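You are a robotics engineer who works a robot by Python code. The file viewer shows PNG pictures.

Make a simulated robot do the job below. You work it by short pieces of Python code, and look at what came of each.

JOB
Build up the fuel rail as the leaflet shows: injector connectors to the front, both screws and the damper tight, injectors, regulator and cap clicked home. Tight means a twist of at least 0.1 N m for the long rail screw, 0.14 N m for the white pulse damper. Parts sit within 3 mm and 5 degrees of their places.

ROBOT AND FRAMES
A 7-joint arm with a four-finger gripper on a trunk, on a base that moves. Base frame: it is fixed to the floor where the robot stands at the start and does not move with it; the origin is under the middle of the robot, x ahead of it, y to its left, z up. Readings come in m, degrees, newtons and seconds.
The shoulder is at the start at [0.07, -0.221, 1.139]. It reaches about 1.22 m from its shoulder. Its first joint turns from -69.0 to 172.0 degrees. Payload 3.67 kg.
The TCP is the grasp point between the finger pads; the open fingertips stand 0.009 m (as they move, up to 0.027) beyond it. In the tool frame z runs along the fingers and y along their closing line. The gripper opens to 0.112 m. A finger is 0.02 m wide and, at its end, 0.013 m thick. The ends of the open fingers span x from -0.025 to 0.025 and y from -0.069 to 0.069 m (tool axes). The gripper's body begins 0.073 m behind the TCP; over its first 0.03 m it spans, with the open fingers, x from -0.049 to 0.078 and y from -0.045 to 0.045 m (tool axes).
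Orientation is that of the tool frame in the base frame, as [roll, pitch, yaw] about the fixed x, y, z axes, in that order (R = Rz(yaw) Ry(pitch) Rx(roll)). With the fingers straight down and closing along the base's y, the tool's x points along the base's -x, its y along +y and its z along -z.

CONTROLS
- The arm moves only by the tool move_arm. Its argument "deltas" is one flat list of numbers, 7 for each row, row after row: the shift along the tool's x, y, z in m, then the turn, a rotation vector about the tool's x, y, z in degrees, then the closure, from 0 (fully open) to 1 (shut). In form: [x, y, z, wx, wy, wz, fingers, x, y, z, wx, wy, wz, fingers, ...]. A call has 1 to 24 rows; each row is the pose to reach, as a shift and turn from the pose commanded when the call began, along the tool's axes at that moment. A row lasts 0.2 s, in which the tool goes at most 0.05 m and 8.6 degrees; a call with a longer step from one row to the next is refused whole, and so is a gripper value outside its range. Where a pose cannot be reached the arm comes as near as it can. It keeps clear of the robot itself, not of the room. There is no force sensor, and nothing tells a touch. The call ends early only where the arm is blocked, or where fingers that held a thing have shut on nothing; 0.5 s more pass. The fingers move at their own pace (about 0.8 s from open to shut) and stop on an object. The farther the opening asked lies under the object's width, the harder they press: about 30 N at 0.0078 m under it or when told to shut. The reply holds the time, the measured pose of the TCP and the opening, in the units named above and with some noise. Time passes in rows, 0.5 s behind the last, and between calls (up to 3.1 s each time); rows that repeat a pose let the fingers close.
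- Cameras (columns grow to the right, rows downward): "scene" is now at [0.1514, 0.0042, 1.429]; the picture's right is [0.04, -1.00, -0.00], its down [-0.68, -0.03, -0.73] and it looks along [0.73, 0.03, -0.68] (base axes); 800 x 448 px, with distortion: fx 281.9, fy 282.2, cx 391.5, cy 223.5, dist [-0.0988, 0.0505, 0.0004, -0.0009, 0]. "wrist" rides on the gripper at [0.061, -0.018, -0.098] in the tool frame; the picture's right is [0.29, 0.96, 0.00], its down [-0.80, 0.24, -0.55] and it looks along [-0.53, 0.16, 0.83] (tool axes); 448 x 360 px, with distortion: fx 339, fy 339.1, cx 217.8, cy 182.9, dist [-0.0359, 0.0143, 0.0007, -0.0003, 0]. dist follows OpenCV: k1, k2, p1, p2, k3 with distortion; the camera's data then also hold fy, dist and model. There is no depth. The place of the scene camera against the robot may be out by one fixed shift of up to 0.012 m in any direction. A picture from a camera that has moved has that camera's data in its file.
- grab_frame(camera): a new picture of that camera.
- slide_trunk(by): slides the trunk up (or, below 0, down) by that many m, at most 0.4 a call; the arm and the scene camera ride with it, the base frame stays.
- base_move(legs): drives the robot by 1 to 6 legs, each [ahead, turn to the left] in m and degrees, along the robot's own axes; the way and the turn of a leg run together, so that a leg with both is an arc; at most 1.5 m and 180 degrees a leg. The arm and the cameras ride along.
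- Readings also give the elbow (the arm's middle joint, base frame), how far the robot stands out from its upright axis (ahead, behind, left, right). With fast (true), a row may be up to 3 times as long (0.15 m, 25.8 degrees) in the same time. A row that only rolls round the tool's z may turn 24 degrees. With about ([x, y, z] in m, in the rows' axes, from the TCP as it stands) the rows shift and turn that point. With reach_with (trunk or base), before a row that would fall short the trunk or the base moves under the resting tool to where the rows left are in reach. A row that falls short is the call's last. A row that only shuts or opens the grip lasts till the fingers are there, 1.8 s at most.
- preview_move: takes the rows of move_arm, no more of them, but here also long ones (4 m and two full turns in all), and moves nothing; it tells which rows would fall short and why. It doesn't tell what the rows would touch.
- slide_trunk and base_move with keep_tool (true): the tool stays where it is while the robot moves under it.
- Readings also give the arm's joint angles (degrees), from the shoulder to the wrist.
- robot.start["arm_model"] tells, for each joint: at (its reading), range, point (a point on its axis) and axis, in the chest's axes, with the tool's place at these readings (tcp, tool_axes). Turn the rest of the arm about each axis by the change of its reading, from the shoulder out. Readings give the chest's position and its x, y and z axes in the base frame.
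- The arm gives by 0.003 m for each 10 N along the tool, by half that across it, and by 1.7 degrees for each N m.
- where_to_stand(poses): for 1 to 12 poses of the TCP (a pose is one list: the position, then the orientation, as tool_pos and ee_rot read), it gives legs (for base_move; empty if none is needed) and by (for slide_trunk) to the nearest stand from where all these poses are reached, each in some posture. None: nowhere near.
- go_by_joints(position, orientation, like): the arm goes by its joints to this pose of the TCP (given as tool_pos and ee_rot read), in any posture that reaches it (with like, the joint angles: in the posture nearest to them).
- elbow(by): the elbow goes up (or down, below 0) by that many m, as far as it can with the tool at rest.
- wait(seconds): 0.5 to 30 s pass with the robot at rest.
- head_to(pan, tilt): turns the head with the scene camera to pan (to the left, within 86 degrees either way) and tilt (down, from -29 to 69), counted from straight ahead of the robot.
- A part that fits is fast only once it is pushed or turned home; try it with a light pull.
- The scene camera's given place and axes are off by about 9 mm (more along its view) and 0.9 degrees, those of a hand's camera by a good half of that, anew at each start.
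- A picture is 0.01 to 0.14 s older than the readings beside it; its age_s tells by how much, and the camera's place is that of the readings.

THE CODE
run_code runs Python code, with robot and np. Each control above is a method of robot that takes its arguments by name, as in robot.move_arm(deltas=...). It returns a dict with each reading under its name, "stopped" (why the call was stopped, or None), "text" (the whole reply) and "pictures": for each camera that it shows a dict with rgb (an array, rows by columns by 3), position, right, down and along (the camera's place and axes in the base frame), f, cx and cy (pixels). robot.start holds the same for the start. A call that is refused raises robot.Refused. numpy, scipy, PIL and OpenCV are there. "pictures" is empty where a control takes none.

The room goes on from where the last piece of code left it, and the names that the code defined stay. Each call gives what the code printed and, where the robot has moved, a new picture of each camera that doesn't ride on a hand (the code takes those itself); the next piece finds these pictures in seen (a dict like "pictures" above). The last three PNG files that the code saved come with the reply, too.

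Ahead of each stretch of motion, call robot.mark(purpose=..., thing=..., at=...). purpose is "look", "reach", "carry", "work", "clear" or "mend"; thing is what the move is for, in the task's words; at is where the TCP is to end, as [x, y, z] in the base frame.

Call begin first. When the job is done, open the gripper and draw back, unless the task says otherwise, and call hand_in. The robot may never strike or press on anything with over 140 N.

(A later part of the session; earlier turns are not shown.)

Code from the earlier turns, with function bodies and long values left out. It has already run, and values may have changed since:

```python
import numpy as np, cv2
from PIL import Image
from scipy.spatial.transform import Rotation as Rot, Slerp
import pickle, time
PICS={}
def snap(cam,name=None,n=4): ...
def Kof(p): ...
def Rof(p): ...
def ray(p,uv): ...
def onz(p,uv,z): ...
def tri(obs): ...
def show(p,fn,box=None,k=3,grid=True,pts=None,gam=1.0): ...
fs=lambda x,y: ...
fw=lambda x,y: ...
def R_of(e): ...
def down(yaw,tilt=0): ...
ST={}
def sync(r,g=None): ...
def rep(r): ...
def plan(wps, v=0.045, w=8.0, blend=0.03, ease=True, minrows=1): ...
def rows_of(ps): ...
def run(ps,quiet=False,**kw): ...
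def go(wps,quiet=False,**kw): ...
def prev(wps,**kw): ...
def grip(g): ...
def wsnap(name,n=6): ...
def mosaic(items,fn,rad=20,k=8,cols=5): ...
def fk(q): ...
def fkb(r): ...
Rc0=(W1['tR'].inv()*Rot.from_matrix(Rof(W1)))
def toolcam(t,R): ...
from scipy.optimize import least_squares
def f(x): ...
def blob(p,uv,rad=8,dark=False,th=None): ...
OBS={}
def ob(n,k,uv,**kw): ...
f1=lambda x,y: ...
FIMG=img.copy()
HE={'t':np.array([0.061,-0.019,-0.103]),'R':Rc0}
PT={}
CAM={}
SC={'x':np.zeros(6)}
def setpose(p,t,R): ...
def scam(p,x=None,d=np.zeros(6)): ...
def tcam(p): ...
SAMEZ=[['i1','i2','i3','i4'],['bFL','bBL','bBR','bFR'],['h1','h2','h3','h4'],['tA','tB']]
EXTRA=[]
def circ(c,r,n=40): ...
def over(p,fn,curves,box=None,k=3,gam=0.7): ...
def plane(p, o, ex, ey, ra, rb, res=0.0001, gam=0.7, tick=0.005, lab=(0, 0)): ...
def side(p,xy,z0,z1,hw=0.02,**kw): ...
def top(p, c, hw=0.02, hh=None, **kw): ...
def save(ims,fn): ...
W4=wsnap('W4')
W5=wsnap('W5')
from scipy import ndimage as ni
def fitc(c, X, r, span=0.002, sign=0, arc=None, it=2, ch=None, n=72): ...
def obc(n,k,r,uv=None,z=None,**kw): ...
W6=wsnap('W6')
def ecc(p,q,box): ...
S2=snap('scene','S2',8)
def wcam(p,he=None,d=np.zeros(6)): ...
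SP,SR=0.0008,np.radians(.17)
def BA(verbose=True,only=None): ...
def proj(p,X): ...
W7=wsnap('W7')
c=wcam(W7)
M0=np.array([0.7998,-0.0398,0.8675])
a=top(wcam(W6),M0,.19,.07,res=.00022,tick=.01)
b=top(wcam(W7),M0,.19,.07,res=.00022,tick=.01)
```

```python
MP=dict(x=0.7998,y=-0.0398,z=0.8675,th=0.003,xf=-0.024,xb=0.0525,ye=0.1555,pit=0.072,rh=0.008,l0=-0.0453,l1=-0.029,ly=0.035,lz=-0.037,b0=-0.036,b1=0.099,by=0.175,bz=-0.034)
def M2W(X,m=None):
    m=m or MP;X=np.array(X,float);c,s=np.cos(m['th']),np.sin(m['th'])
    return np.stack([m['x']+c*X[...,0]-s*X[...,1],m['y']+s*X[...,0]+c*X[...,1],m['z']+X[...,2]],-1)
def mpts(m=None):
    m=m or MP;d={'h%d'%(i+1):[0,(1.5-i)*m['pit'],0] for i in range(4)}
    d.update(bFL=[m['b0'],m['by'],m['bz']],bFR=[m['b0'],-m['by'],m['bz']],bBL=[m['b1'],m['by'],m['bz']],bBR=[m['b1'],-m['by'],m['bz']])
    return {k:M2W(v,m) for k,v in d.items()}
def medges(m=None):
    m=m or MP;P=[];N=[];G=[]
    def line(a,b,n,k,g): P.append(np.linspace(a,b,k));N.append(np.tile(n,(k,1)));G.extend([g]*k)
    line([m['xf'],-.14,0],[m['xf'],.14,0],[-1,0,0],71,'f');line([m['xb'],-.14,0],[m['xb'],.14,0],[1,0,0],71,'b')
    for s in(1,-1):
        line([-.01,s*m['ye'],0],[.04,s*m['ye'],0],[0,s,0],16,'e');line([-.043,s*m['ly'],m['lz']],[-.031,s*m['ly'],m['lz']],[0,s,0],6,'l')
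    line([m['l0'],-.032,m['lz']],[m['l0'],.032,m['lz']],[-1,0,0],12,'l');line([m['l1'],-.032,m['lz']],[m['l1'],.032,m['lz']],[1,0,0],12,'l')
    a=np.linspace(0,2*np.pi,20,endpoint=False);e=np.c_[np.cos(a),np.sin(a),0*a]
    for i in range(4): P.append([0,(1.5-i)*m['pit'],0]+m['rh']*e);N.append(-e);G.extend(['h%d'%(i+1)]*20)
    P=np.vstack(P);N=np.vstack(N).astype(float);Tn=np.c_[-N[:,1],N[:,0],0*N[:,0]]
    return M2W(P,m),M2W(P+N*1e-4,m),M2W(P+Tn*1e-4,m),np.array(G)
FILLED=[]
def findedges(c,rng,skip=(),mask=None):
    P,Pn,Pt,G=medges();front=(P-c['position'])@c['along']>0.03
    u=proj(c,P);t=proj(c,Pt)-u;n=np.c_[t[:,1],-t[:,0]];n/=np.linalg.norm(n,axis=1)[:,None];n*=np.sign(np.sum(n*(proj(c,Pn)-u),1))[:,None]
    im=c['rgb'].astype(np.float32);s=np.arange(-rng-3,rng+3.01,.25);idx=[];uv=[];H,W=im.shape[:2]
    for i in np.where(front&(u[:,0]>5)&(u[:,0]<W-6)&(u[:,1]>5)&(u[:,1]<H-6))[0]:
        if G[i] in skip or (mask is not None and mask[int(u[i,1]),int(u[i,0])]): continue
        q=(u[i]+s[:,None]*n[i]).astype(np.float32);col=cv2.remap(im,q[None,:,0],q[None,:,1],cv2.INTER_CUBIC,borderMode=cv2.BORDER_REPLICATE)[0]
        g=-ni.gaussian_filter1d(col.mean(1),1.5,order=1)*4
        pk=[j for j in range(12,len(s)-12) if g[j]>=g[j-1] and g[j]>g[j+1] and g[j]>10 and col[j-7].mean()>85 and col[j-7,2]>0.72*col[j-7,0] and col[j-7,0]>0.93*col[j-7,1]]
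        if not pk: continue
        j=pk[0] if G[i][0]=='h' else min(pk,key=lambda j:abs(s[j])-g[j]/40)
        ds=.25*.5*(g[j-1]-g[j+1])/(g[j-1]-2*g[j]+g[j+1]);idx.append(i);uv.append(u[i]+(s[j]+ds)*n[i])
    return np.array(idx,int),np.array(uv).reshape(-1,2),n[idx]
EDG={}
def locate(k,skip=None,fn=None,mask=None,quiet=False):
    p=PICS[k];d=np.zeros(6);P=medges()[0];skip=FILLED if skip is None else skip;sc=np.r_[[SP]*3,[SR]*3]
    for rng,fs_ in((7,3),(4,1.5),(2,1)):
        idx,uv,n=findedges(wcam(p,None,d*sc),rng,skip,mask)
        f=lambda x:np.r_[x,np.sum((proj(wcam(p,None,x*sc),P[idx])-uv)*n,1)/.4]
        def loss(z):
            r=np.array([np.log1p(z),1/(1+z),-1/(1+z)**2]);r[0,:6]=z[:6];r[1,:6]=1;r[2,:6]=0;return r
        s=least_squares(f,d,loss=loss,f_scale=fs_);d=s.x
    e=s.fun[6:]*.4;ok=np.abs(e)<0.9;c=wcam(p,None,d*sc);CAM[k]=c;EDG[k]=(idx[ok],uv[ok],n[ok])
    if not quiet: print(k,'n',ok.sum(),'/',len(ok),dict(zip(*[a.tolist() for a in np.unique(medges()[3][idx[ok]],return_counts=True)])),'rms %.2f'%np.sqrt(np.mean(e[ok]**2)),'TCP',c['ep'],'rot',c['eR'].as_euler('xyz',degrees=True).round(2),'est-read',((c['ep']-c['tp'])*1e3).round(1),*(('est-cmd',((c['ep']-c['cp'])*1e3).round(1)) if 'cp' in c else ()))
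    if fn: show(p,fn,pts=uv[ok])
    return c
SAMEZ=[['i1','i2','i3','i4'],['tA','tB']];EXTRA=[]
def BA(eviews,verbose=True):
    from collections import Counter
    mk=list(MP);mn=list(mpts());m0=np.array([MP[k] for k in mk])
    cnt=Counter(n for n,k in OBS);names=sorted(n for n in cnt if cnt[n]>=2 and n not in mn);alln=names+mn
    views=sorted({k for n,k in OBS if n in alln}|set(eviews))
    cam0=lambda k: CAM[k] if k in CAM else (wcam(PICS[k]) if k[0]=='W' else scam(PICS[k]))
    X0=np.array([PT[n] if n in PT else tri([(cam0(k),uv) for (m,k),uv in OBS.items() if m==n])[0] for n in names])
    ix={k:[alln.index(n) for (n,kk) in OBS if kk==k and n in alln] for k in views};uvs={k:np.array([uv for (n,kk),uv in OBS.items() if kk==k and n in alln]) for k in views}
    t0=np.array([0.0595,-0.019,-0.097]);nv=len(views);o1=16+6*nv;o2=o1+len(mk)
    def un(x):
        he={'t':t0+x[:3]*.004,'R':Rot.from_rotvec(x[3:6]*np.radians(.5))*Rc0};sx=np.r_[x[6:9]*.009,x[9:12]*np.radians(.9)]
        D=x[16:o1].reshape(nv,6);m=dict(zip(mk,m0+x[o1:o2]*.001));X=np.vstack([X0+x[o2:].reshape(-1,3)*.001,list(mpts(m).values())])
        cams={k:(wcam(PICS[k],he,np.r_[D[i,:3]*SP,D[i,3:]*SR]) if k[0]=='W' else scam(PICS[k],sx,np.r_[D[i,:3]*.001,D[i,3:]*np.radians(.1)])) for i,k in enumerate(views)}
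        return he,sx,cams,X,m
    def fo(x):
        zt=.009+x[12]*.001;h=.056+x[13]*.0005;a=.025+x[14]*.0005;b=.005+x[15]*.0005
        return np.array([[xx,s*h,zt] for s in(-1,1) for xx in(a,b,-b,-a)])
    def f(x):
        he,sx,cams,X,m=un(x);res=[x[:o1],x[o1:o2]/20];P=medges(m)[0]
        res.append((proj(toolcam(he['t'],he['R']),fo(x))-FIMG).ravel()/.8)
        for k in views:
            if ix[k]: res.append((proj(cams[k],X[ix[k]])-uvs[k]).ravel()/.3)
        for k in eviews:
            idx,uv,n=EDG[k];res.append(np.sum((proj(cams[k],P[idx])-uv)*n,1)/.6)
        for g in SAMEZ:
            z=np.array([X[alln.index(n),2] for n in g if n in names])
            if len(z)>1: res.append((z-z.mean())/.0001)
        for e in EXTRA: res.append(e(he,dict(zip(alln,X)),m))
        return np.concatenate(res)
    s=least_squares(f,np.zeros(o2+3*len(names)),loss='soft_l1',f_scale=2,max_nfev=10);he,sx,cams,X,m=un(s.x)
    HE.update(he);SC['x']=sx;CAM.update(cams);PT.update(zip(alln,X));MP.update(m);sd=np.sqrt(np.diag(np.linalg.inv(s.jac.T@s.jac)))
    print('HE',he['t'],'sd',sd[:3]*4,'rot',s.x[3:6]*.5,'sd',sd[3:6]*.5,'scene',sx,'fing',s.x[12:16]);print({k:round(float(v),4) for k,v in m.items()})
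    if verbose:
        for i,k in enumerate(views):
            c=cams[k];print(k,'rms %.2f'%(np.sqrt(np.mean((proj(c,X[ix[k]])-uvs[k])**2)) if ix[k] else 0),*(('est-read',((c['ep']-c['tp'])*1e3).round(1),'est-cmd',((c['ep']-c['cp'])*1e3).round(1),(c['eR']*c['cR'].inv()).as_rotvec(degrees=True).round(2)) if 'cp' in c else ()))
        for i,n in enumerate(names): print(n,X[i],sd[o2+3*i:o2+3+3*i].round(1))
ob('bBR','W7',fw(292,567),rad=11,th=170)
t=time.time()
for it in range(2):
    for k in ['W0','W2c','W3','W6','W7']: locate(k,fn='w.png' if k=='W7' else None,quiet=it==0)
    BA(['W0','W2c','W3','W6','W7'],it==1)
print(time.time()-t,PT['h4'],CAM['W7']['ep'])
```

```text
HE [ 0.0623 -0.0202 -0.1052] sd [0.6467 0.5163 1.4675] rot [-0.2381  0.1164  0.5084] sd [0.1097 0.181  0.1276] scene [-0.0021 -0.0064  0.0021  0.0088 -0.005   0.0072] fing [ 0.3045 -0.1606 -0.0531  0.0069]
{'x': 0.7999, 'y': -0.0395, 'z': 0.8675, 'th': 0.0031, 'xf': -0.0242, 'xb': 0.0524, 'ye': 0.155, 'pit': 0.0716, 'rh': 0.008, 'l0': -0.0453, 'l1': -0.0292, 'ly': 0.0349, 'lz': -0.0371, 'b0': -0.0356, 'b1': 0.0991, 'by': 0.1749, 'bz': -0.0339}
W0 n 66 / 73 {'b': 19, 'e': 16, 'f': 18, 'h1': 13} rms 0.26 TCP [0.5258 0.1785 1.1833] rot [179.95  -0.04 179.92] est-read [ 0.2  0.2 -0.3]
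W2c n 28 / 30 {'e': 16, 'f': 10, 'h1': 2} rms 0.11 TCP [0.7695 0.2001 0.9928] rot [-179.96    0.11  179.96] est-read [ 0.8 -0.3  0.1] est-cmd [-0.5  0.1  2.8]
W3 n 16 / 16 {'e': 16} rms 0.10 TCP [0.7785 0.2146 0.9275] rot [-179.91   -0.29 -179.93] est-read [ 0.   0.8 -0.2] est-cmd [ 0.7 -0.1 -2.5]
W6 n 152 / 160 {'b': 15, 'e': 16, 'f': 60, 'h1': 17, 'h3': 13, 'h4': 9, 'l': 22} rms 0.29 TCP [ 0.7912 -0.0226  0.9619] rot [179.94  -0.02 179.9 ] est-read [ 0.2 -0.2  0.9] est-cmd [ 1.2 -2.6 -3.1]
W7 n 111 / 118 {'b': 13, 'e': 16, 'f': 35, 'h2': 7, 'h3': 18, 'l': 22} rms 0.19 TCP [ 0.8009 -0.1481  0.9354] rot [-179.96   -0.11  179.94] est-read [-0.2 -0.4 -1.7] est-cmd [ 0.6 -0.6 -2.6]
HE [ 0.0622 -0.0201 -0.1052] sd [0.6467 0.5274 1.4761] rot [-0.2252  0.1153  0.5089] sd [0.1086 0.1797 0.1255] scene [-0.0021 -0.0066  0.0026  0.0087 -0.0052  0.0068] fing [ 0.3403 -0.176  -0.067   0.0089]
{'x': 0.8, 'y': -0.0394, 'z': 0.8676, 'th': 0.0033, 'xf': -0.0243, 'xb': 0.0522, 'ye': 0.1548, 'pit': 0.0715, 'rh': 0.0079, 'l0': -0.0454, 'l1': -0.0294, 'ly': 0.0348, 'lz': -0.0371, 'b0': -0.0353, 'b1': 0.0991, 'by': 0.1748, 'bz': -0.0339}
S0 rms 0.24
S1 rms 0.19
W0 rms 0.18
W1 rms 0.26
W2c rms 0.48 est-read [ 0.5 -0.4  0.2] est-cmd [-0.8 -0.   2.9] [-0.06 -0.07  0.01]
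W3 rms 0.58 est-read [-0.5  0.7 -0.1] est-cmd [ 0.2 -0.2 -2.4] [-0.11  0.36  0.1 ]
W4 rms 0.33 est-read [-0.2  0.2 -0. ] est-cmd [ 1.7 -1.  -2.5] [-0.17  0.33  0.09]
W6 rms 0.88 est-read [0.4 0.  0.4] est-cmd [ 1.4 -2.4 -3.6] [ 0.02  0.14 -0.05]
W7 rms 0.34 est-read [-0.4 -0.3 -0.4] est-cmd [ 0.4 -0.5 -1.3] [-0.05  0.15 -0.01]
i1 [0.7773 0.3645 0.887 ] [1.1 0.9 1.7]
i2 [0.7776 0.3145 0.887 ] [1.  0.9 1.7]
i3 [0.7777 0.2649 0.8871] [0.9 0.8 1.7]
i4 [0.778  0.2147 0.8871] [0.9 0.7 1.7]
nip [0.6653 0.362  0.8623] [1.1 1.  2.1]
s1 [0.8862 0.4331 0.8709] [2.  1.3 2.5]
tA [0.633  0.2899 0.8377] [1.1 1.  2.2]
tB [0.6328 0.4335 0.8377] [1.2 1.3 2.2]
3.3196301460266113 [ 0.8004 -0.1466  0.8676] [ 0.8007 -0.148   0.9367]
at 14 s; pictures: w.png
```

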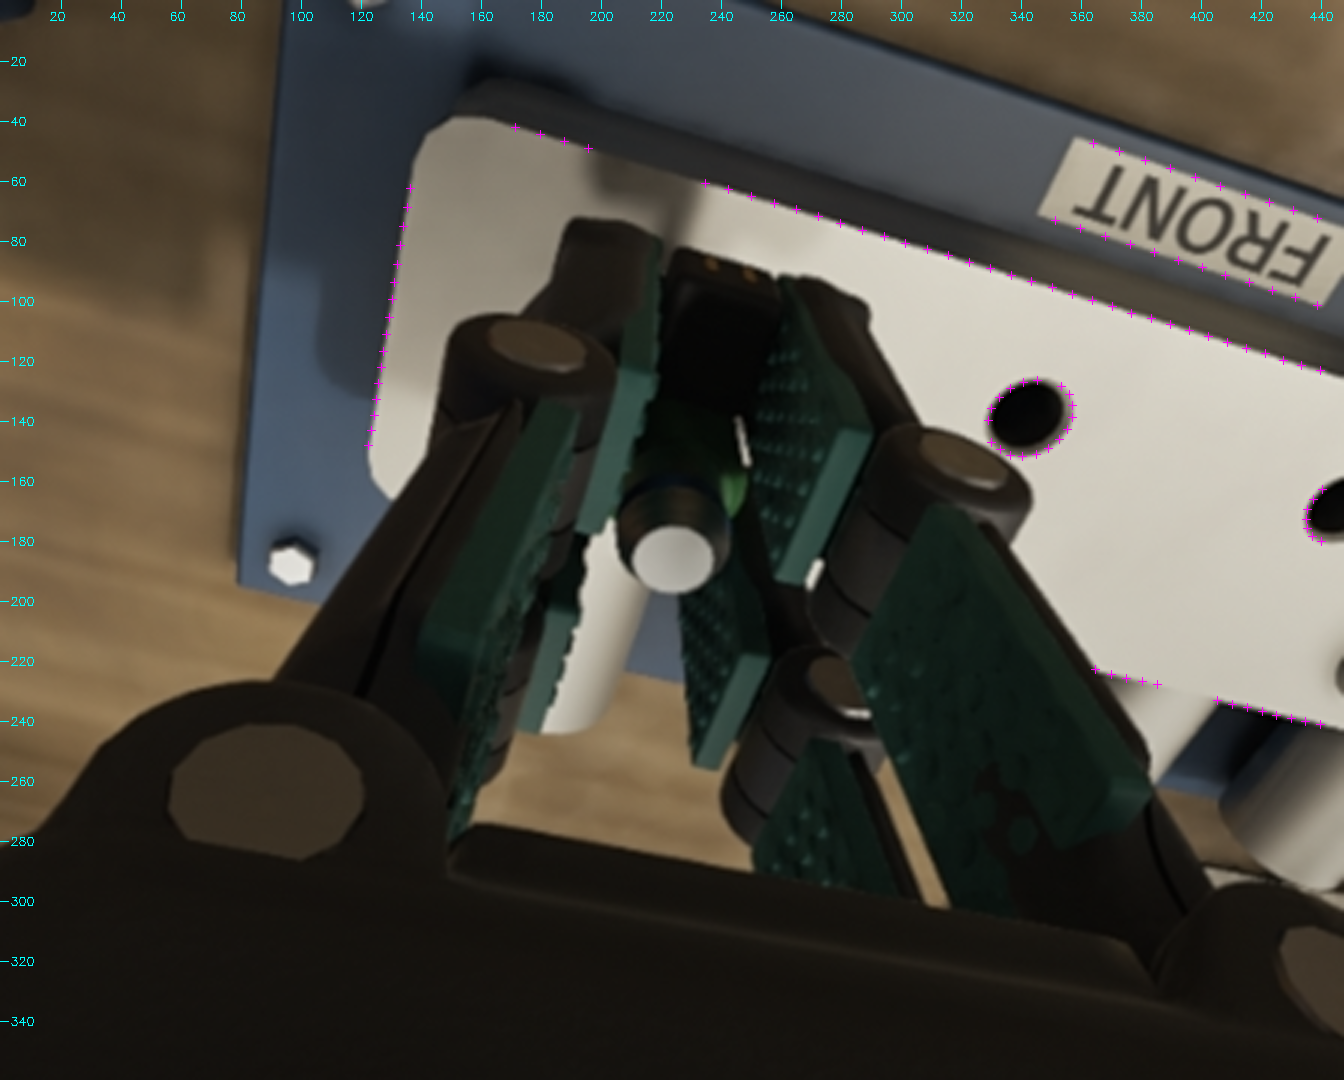

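```python
from scipy.optimize import least_squares as _ls
def least_squares(f,x0,**kw):
    if 'max_nfev' in kw: kw['max_nfev']=80
    return _ls(f,x0,**kw)
T=tcam(W7);X,rr,q=fitc(T,onz(T,(224,186),-0.0092),.0046,span=.001,sign=-1);UVI=proj(T,X);print(X,rr,q,UVI)
EXTRA[:]=[lambda he,P,m:(proj(toolcam(he['t'],he['R']),[0,0,-(P['i4'][2]-0.878)])-UVI)/[.8,1.5]]
for it in range(2):
    for k in ['W0','W2c','W3','W6','W7']: locate(k,quiet=it==0)
    BA(['W0','W2c','W3','W6','W7'],it==1)
print(PT['h4'],CAM['W7']['ep'],onz(tcam(W7),UVI,-(PT['i4'][2]-0.878)))
```

```text
[ 0.0005  0.0007 -0.0092] 0.0045812131396193966 1.0 [223.9599 186.3858]
HE [ 0.0623 -0.0212 -0.107 ] sd [0.5356 0.3205 1.3197] rot [-0.2848  0.0555  0.5121] sd [0.0957 0.1689 0.098 ] scene [-0.0003 -0.0149  0.0023 -0.0001 -0.0063  0.005 ] fing [ 0.4857 -0.0405 -0.8795  0.3244]
{'x': 0.8002, 'y': -0.0402, 'z': 0.8699, 'th': 0.0047, 'xf': -0.0244, 'xb': 0.052, 'ye': 0.155, 'pit': 0.0719, 'rh': 0.0079, 'l0': -0.045, 'l1': -0.0286, 'ly': 0.0355, 'lz': -0.0424, 'b0': -0.0349, 'b1': 0.1, 'by': 0.175, 'bz': -0.0353}
W0 n 68 / 73 {'b': 19, 'e': 16, 'f': 18, 'h1': 15} rms 0.29 TCP [0.5258 0.1784 1.1833] rot [179.97  -0.07 179.93] est-read [ 0.2  0.1 -0.3]
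W2c n 29 / 33 {'e': 16, 'f': 10, 'h1': 3} rms 0.11 TCP [0.7693 0.2001 0.9931] rot [-179.93    0.07 -180.  ] est-read [ 0.6 -0.3  0.4] est-cmd [-0.7  0.1  3.1]
W3 n 16 / 16 {'e': 16} rms 0.09 TCP [0.7785 0.2145 0.9275] rot [-179.89   -0.31 -179.88] est-read [-0.   0.7 -0.2] est-cmd [ 0.7 -0.2 -2.5]
W6 n 158 / 163 {'b': 15, 'e': 16, 'f': 60, 'h1': 19, 'h3': 16, 'h4': 9, 'l': 23} rms 0.19 TCP [ 0.7912 -0.0229  0.9627] rot [179.92  -0.13 180.  ] est-read [ 0.2 -0.5  1.7] est-cmd [ 1.2 -2.9 -2.3]
W7 n 112 / 121 {'b': 13, 'e': 16, 'f': 35, 'h2': 7, 'h3': 18, 'l': 23} rms 0.21 TCP [ 0.801  -0.1479  0.9358] rot [-179.91   -0.09 -179.96] est-read [-0.1 -0.2 -1.3] est-cmd [ 0.7 -0.4 -2.2]
HE [ 0.0623 -0.0212 -0.107 ] sd [0.5354 0.3206 1.3189] rot [-0.2846  0.0538  0.5129] sd [0.0958 0.1688 0.098 ] scene [-0.0004 -0.015   0.0022 -0.0002 -0.0062  0.0049] fing [ 0.4797 -0.0342 -0.8761  0.3251]
{'x': 0.8003, 'y': -0.0402, 'z': 0.8699, 'th': 0.0048, 'xf': -0.0244, 'xb': 0.052, 'ye': 0.155, 'pit': 0.0719, 'rh': 0.0079, 'l0': -0.0449, 'l1': -0.0285, 'ly': 0.0355, 'lz': -0.0429, 'b0': -0.0349, 'b1': 0.1, 'by': 0.175, 'bz': -0.0353}
S0 rms 0.19
S1 rms 0.09
W0 rms 0.12
W1 rms 0.09
W2c rms 0.16 est-read [ 0.7 -0.4  0.2] est-cmd [-0.6  0.   2.9] [-0.08 -0.08 -0.02]
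W3 rms 0.10 est-read [-0.6  0.8  0. ] est-cmd [ 0.1 -0.1 -2.3] [-0.07  0.35  0.02]
W4 rms 0.03 est-read [-0.3  0.8  0. ] est-cmd [ 1.7 -0.4 -2.5] [-0.1   0.34  0.06]
W6 rms 0.14 est-read [ 0.2 -0.5  1.8] est-cmd [ 1.2 -2.9 -2.2] [ 0.07  0.14 -0.01]
W7 rms 0.04 est-read [-0.1 -0.2 -1.3] est-cmd [ 0.7 -0.4 -2.2] [-0.08  0.09  0.04]
i1 [0.7782 0.3638 0.8881] [0.8 0.8 1.3]
i2 [0.7784 0.3141 0.8881] [0.8 0.7 1.3]
i3 [0.7785 0.2642 0.8881] [0.8 0.6 1.3]
i4 [0.7786 0.2143 0.8881] [0.7 0.5 1.3]
nip [0.6662 0.3613 0.8631] [0.9 0.8 1.8]
s1 [0.8874 0.4325 0.8719] [1.8 1.1 2.2]
tA [0.6343 0.2893 0.8383] [1.  0.8 1.9]
tB [0.6338 0.4329 0.8383] [1.  1.  1.9]
[ 0.8008 -0.1481  0.8699] [ 0.801  -0.1479  0.9358] [-0.0002 -0.0001 -0.0101]
at 14 s; pictures: none, as the robot has not moved
```

```python
ST['p']=CAM['W7']['ep'].copy()
H=PT['h4']
r=go([([H[0],H[1],0.902],None,None)],v=0.006)
FILLED[:]=['h4']
W8=wsnap('W8');c=locate('W8',fn='w.png');print('held',ecc(W7,W8,(208,170,240,200)))
```

```text
t 15.1 pos [ 0.8007 -0.1486  0.9131] rot [-179.9, -0.1, -180.0] w 0.0166 stop None q [160.0, 21.2, -20.9, 137.9, -37.1, -19.2, 32.6]
   meas-cmd mm [-0.0969 -0.4862 11.1   ] deg [ 0.1  0.1 -0. ]
W8 n 87 / 88 {'b': 10, 'e': 16, 'f': 27, 'h3': 16, 'l': 18} rms 0.22 TCP [ 0.8002 -0.1482  0.9139] rot [-179.94   -0.04 -179.97] est-read [-0.5  0.4  0.8] est-cmd [-0.6 -0.  11.9]
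held (array([ 0.1445, -0.5997], dtype=float32), 0.939)
at 15 s; pictures: scene, w.png
```

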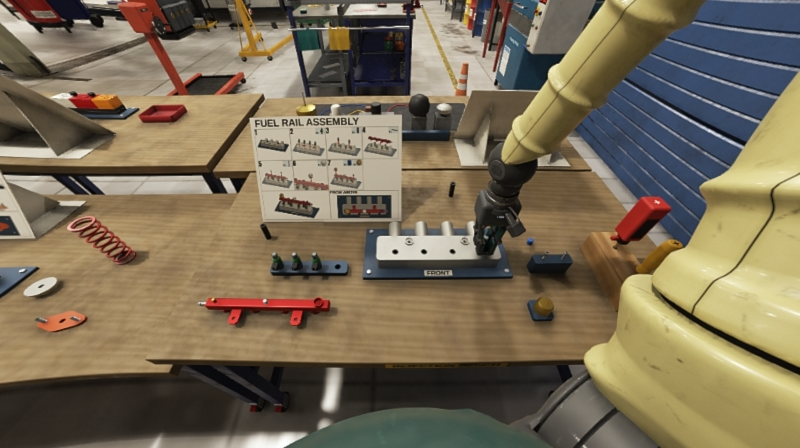

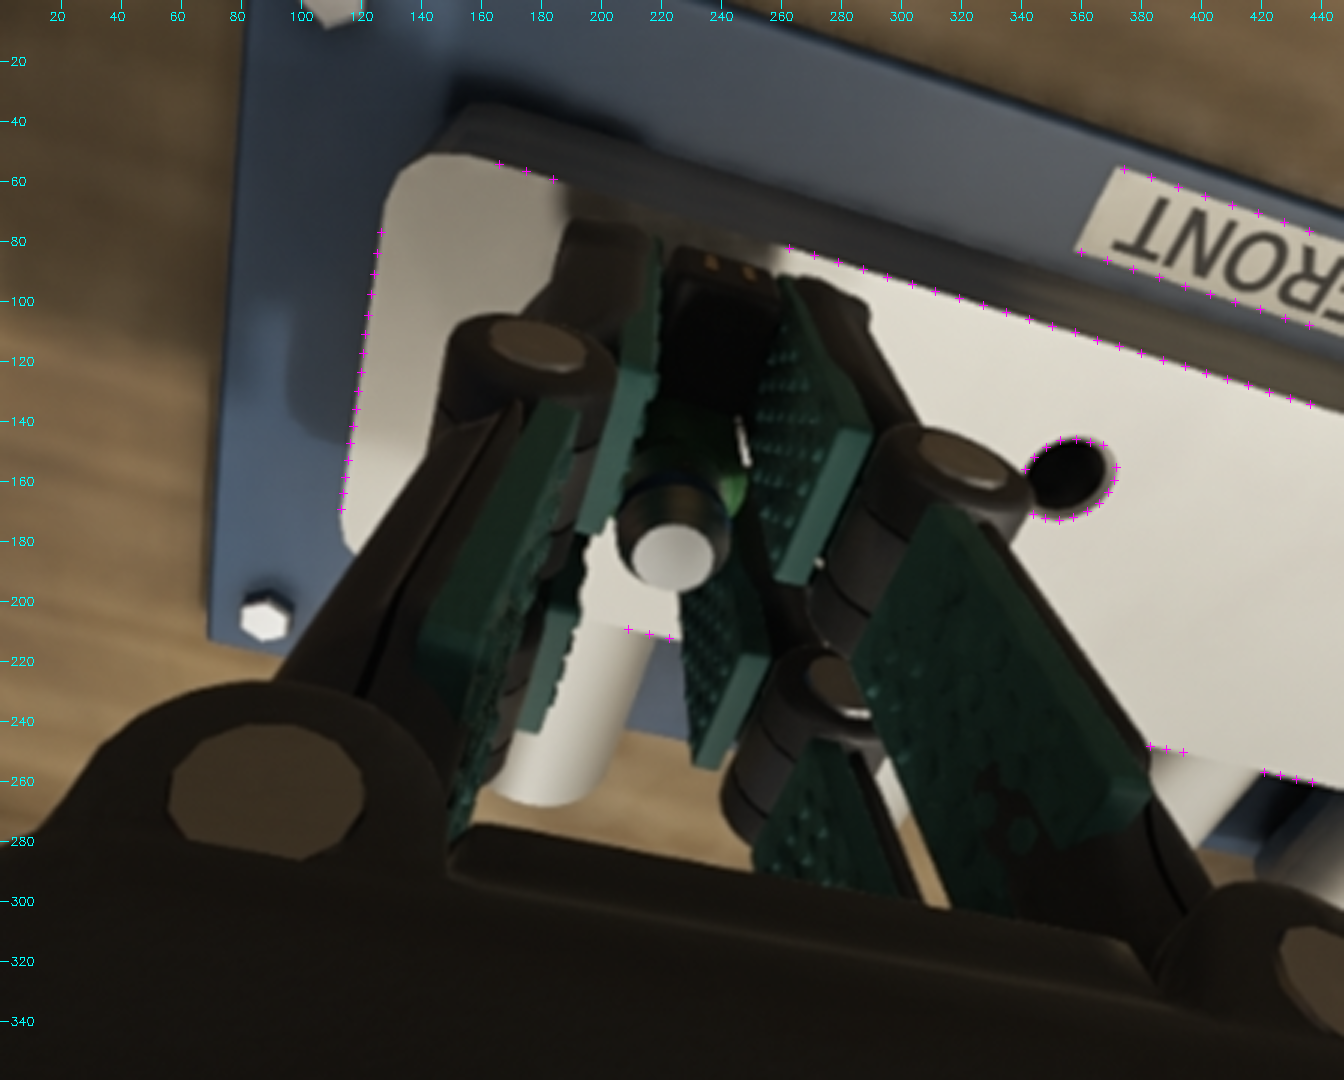

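```python
S3=snap('scene','S3',8);show(S3,'s.png',(455,215,520,270),16,gam=.6)
robot.mark(purpose='work',thing='injector',at=[H[0],H[1],0.914])
r=go([([H[0],H[1],0.9165],None,None)],v=0.008)
W9=wsnap('W9');c=locate('W9',fn='w.png');print('held',ecc(W7,W9,(208,170,240,200)))
```

```text
t 15.9 pos [ 0.8007 -0.1486  0.9131] rot [-179.9, -0.2, -180.0] w 0.0166 stop None q [160.4, 21.1, -20.9, 138.1, -36.9, -19.3, 32.4]
   meas-cmd mm [-0.0969 -0.4862 -3.4   ] deg [ 0.1  0.2 -0. ]
W9 n 86 / 88 {'b': 10, 'e': 16, 'f': 27, 'h3': 15, 'l': 18} rms 0.20 TCP [ 0.8002 -0.1482  0.914 ] rot [-179.93   -0.11 -179.96] est-read [-0.5  0.4  0.9] est-cmd [-0.6 -0.  -2.5]
held (array([ 0.1757, -0.6325], dtype=float32), 0.94)
at 16 s; pictures: scene, s.png, w.png
```

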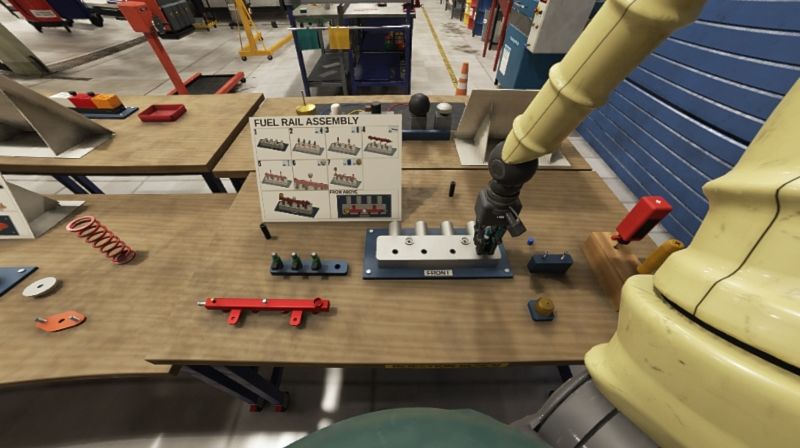

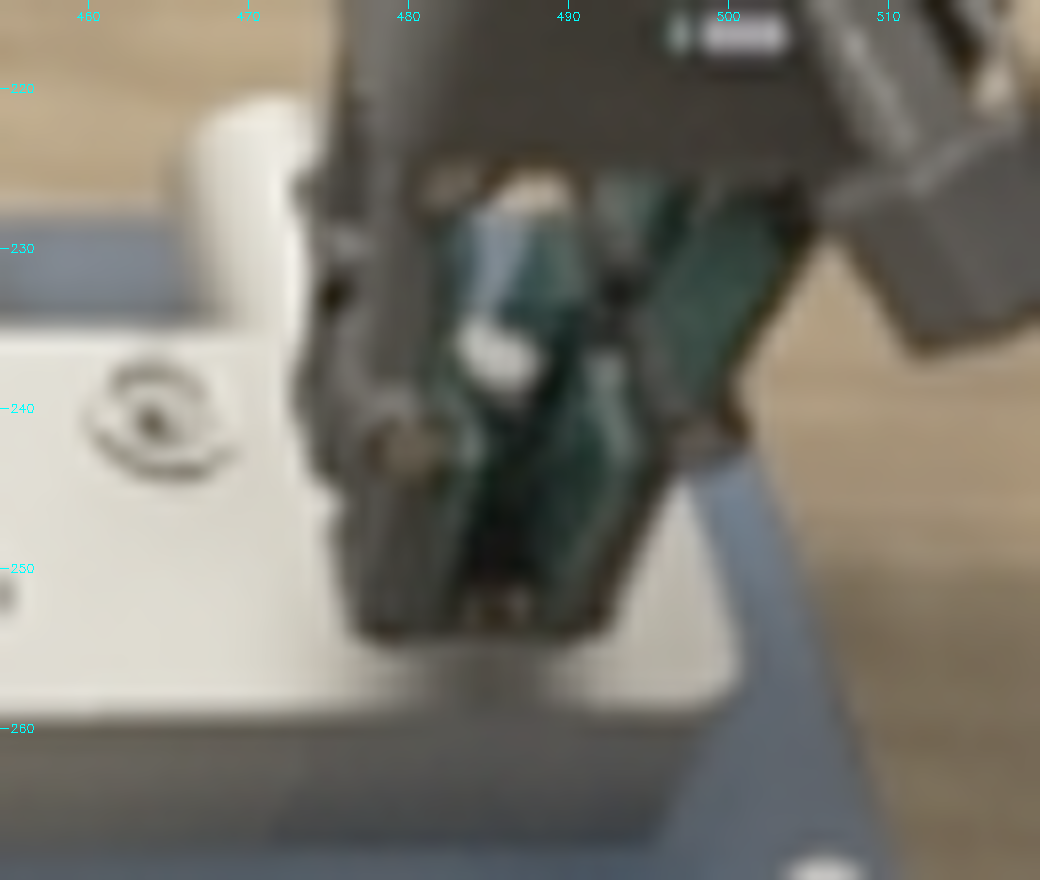

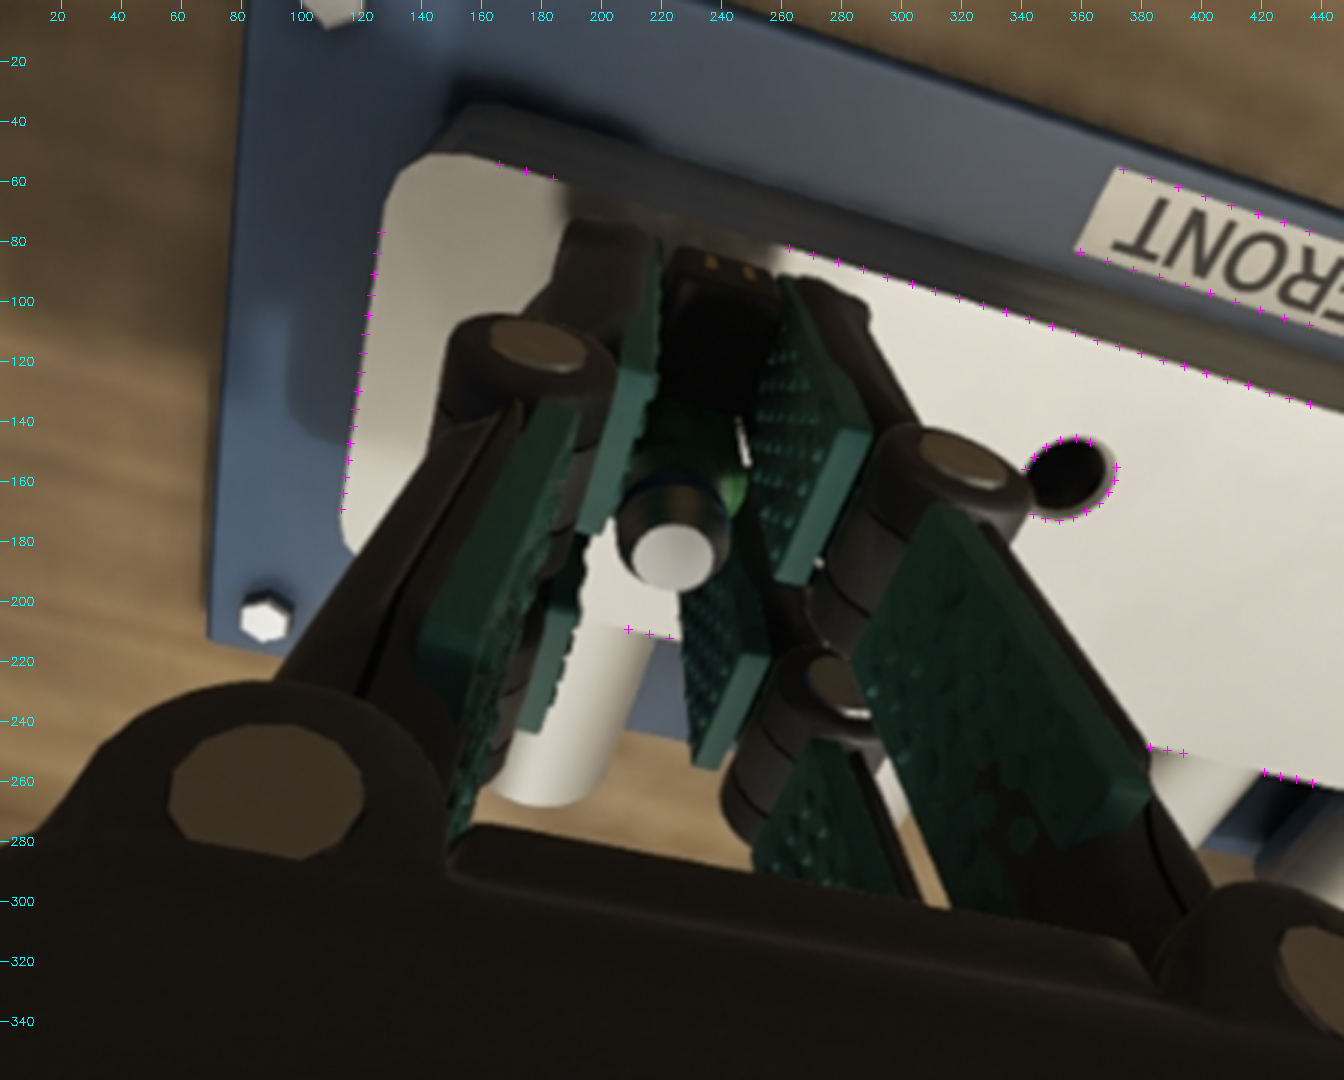

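```python
robot.mark(purpose='clear',thing='injector',at=[H[0],H[1],0.965])
r=grip(0.66);W10=wsnap('W10');c=locate('W10',fn='a.png')
I=PT['i3']
robot.mark(purpose='reach',thing='injector',at=[I[0],I[1],0.878])
r=go([([H[0],H[1],0.972],None,None,0.03),([I[0],I[1],0.96],None,None),([I[0],I[1],0.92],None,None,0.03)],blend=0.02)
W11=wsnap('W11');c=wcam(W11)
over(c,'w.png',[circ(PT['i3'],.0046),circ(PT['i1'],.0046),PT['bFL']])
```

```text
t 16.5 pos [ 0.8005 -0.1493  0.918 ] rot [-180.0, -0.2, -180.0] w 0.0376 stop None q [160.8, 21.3, -20.9, 137.9, -36.8, -19.8, 32.2]
   meas-cmd mm [-0.2969 -1.1862  1.5   ] deg [ 0.   0.2 -0. ]
W10 n 73 / 76 {'b': 16, 'e': 3, 'f': 27, 'h3': 9, 'l': 18} rms 0.19 TCP [ 0.8012 -0.1489  0.9173] rot [-179.91   -0.02 -179.96] est-read [ 0.7  0.4 -0.7] est-cmd [ 0.4 -0.8  0.8]
t 19.7 pos [0.7802 0.2648 0.9189] rot [-179.9, -0.2, -180.0] w 0.0376 stop None q [146.6, -5.8, 19.8, 120.0, -13.3, -27.5, 55.9]
   meas-cmd mm [ 1.6939  0.5857 -1.1   ] deg [ 0.1  0.2 -0. ]
at 20 s; pictures: scene, a.png, w.png
```

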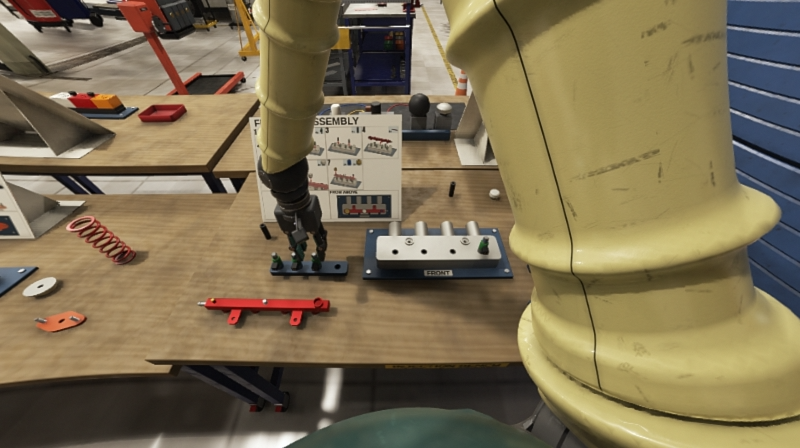

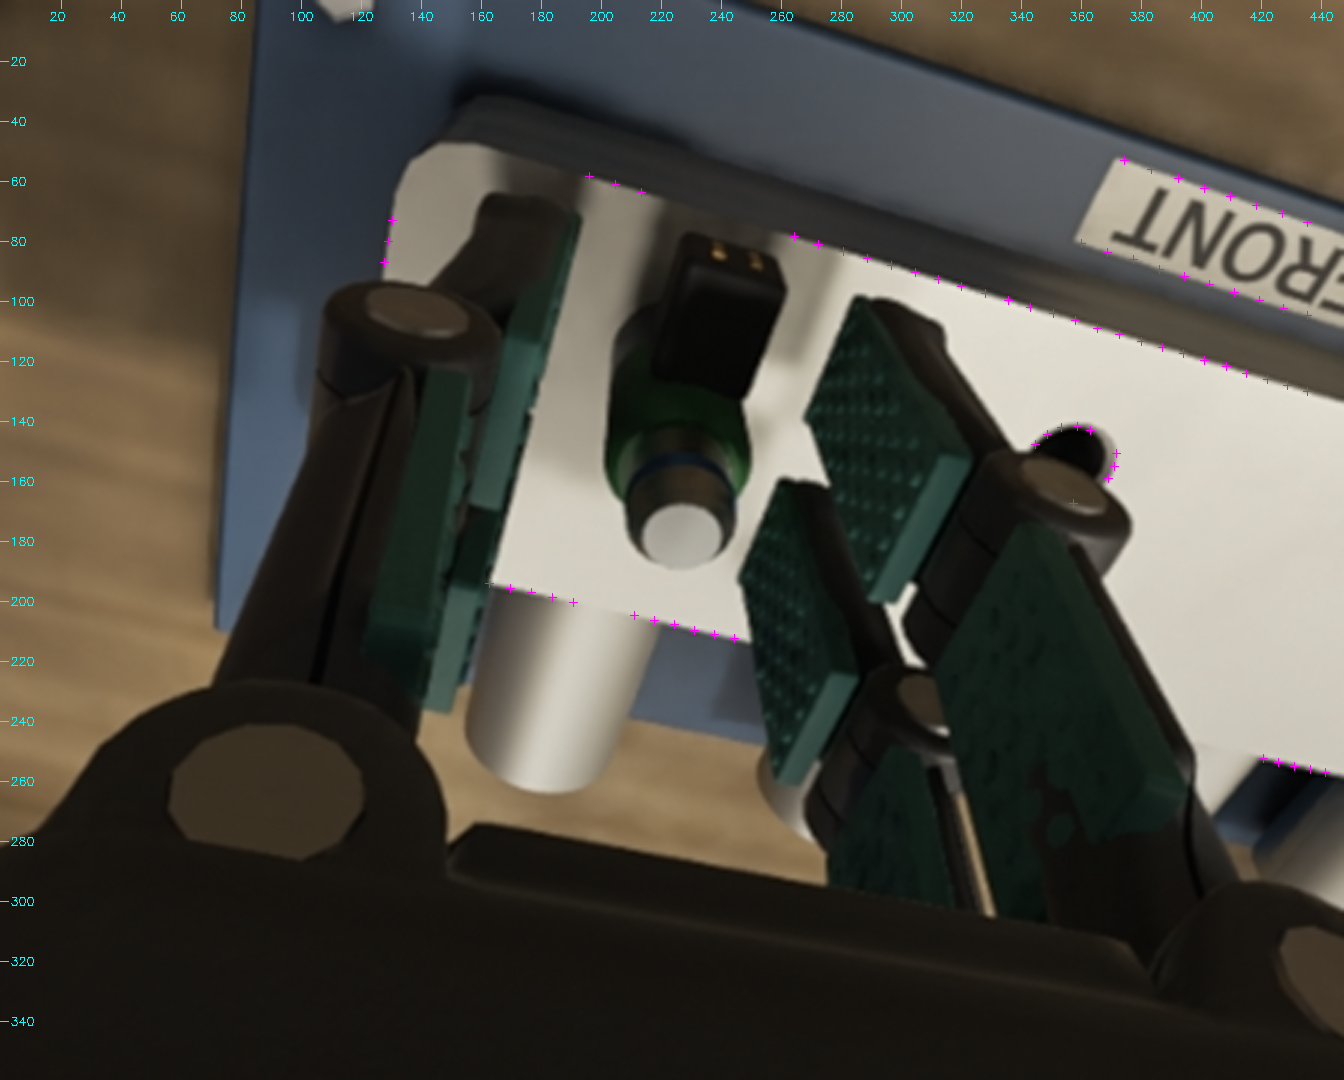

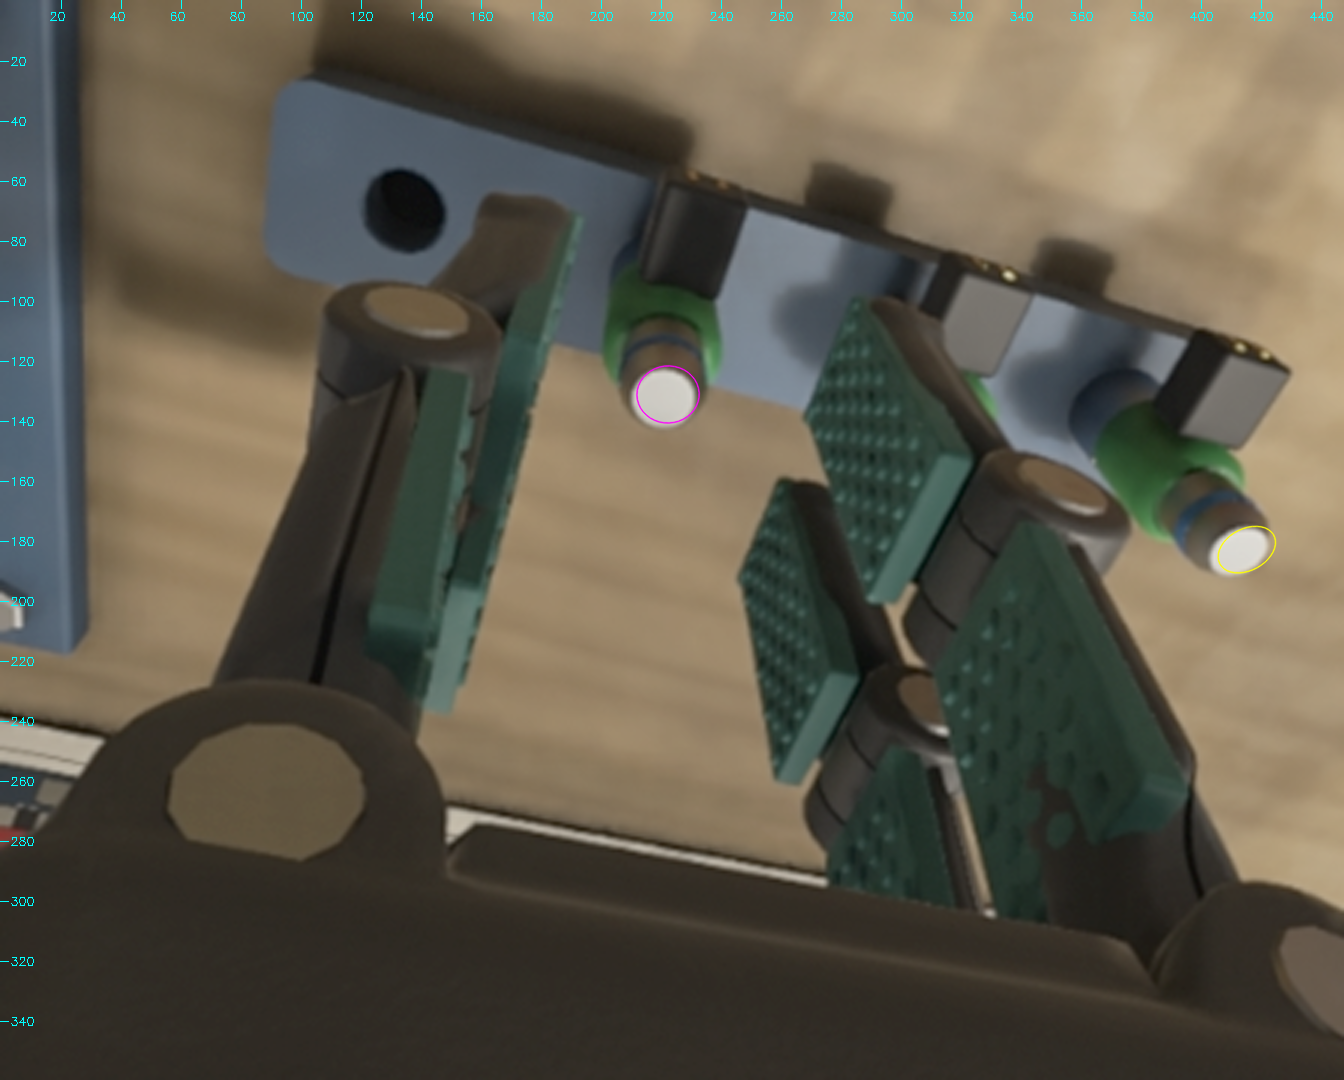

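```python
NW=[20]
def ws(n=6):
    NW[0]+=1;k='W%d'%NW[0];wsnap(k,n);return k
def inj_pick(k,n,h):
    p=PICS[k];c=wcam(p);X,rr,q=fitc(c,PT[n],.0046,sign=-1,span=.002,it=3);d=X-p['tp'];print('offset',d,rr,q)
    assert q>.8 and np.linalg.norm(d[:2])<.004
    g=np.array([ST['p'][0]+d[0],ST['p'][1]+d[1],0.8785])
    ps=plan([(g,None,None)],v=0.018);r=run(ps+[(g,ST['R'],1.0)])
    k=ws();T=tcam(PICS[k]);X,rr,q=fitc(T,[0,0,-0.0101],.0046,span=.0015,sign=-1,it=3);print('in hand',X,rr,q)
    assert 0.015<r['grip_width']<0.018 and np.linalg.norm(X[:2])<.002
    H=PT[h];robot.mark(purpose='carry',thing='injector',at=[H[0],H[1],0.914])
    r=go([([g[0],g[1],0.955],None,None,0.028),([H[0],H[1],0.958],None,None),([H[0],H[1],0.936],None,None,0.02)],blend=0.03)
    k=ws();c=locate(k,fn='w.png');X,rr,q=fitc(tcam(PICS[k]),[0,0,-0.0101],.0046,span=.0015,sign=-1,it=3);print('in hand',X,rr,q,'to go',H-c['ep']);return k
k=inj_pick('W11','i3','h3')
```

```text
offset [-0.0009 -0.001  -0.0308] 0.004629946149117708 1.0
t 21.5 pos [0.7776 0.2639 0.878 ] rot [-179.9, -0.1, 179.9] w 0.0168 stop None q [143.0, -7.7, 18.5, 120.1, -13.3, -23.1, 56.0]
   meas-cmd mm [-0.0111  0.7197 -0.5   ] deg [0.1 0.1 0.1]
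in hand [ 0.0004 -0.0008 -0.0101] 0.004628760395034309 1.0
t 24.9 pos [ 0.8013 -0.0762  0.9376] rot [-179.9, -0.2, -180.0] w 0.0168 stop None q [160.0, 16.8, -11.6, 137.6, -31.9, -22.1, 37.3]
   meas-cmd mm [ 0.8462 -0.0163  1.6   ] deg [ 0.1  0.2 -0. ]
W22 n 130 / 132 {'b': 25, 'f': 44, 'h1': 6, 'h2': 19, 'l': 36} rms 0.26 TCP [ 0.8009 -0.0766  0.9369] rot [-179.85   -0.04  179.98] est-read [-0.4 -0.4 -0.7] est-cmd [ 0.4 -0.4  0.9]
in hand [ 0.0004 -0.0007 -0.0101] 0.0046329222155376635 1.0 to go [-0.0004  0.0004 -0.067 ]
at 25 s; pictures: scene, w.png
```

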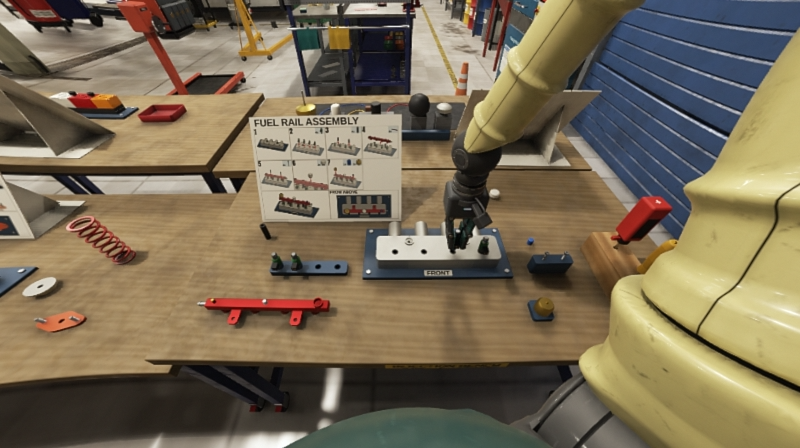

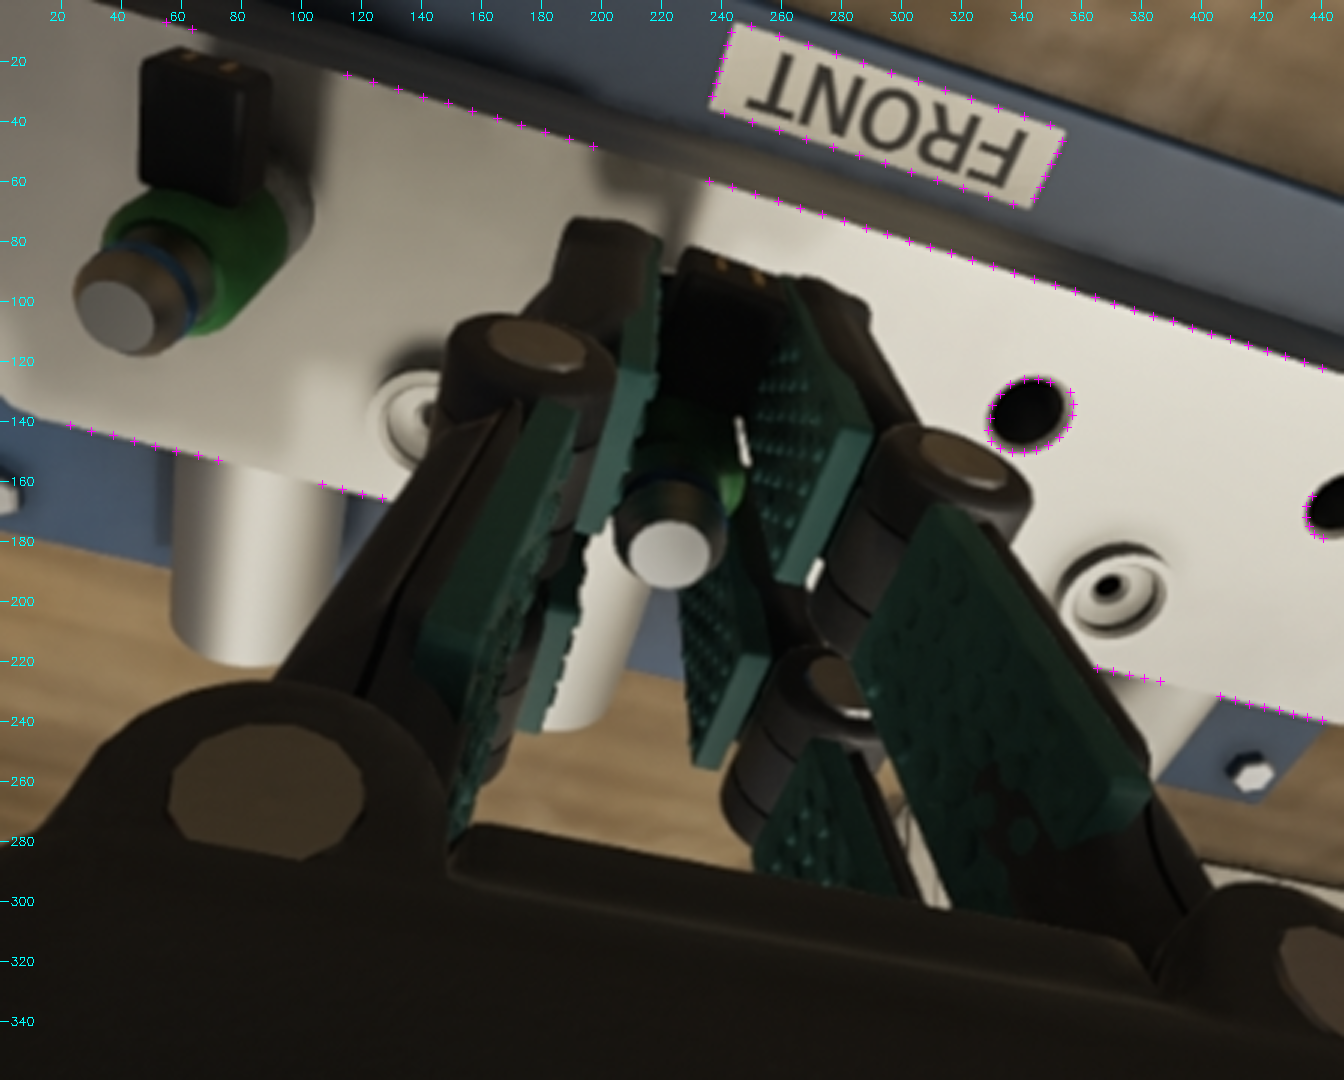

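```python
def pins(k,box=(228,80,262,98)):
    p=PICS[k];x0,y0,x1,y1=box;im=p['rgb'][y0:y1,x0:x1].astype(float);g=cv2.resize(im[...,0]-im[...,2],None,fx=4,fy=4,interpolation=cv2.INTER_CUBIC)
    g=g*(cv2.resize(im[...,2]/(im[...,0]+1),None,fx=4,fy=4)<0.6)
    g=ni.gaussian_filter(g,4);out=[]
    for i in range(2):
        v,u=np.unravel_index(g.argmax(),g.shape);out.append([(u+.5)/4-.5+x0,(v+.5)/4-.5+y0]);g[:,max(0,u-28):u+28]=0
    T=tcam(p);o,d=ray(T,np.mean(out,0));return np.array(out),o+d*(0.028-o[0])/d[0]
for kk in ['W4','W5','W7','W8','W21','W22']:
    uv,X=pins(kk);C=fitc(tcam(PICS[kk]),[0,0,-0.0101],.0046,span=.0015,sign=-1,it=3)[0];print(kk,uv.ravel(),X,C,np.degrees((X[1]-C[1])/.028),np.degrees(X[1]/.028))
c=CAM[k];print(fitc(c,PT['h4']+[0,0,.054],.0046,span=.001,sign=-1,it=3,ch=[-1,0,1.5]),PT['h4'])
save([top(c,PT['h4']+[-.01,0,.036],.025,gam=.5),top(CAM['W10'],PT['h4']+[-.01,0,.036],.025,gam=.5),plane(tcam(PICS[k]),[0.01,0,.008],[0,-1,0],[-1,0,0],(-.025,.025),(-.025,.025),gam=.4)],'a.png')
```

```text
W4 [251.875  89.875 238.625  84.375] [ 0.028 -0.     0.014] [ 0.0014  0.0004 -0.0101] -0.8771719189995908 -0.08238738129796137
W5 [249.375  91.875 236.875  88.375] [ 0.028  -0.0012  0.0097] [-0.0001 -0.0001 -0.0101] -2.1925565357547034 -2.3840186336120013
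W7 [249.375  91.125 236.625  87.375] [ 0.028  -0.0011  0.0107] [-0.0002 -0.0001 -0.0101] -2.193665647894773 -2.3346144474242907
W8 [236.625  87.125 249.375  90.625] [ 0.028  -0.0011  0.0111] [-0.     -0.0001 -0.0101] -1.9990213723658492 -2.2695224138399905
W21 [252.625  92.125 240.375  87.625] [0.028  0.0002 0.0111] [ 0.0004 -0.0008 -0.0101] 2.046378160182108 0.4173633405068456
W22 [252.375  92.375 239.875  87.625] [0.028  0.     0.0108] [ 0.0004 -0.0007 -0.0101] 1.4686627832575856 0.0839072324421543
(array([ 0.8002, -0.1485,  0.9239]), np.float64(0.004559426232376563), np.float64(0.7361111111111112)) [ 0.8008 -0.1481  0.8699]
at 25 s; pictures: a.png
```

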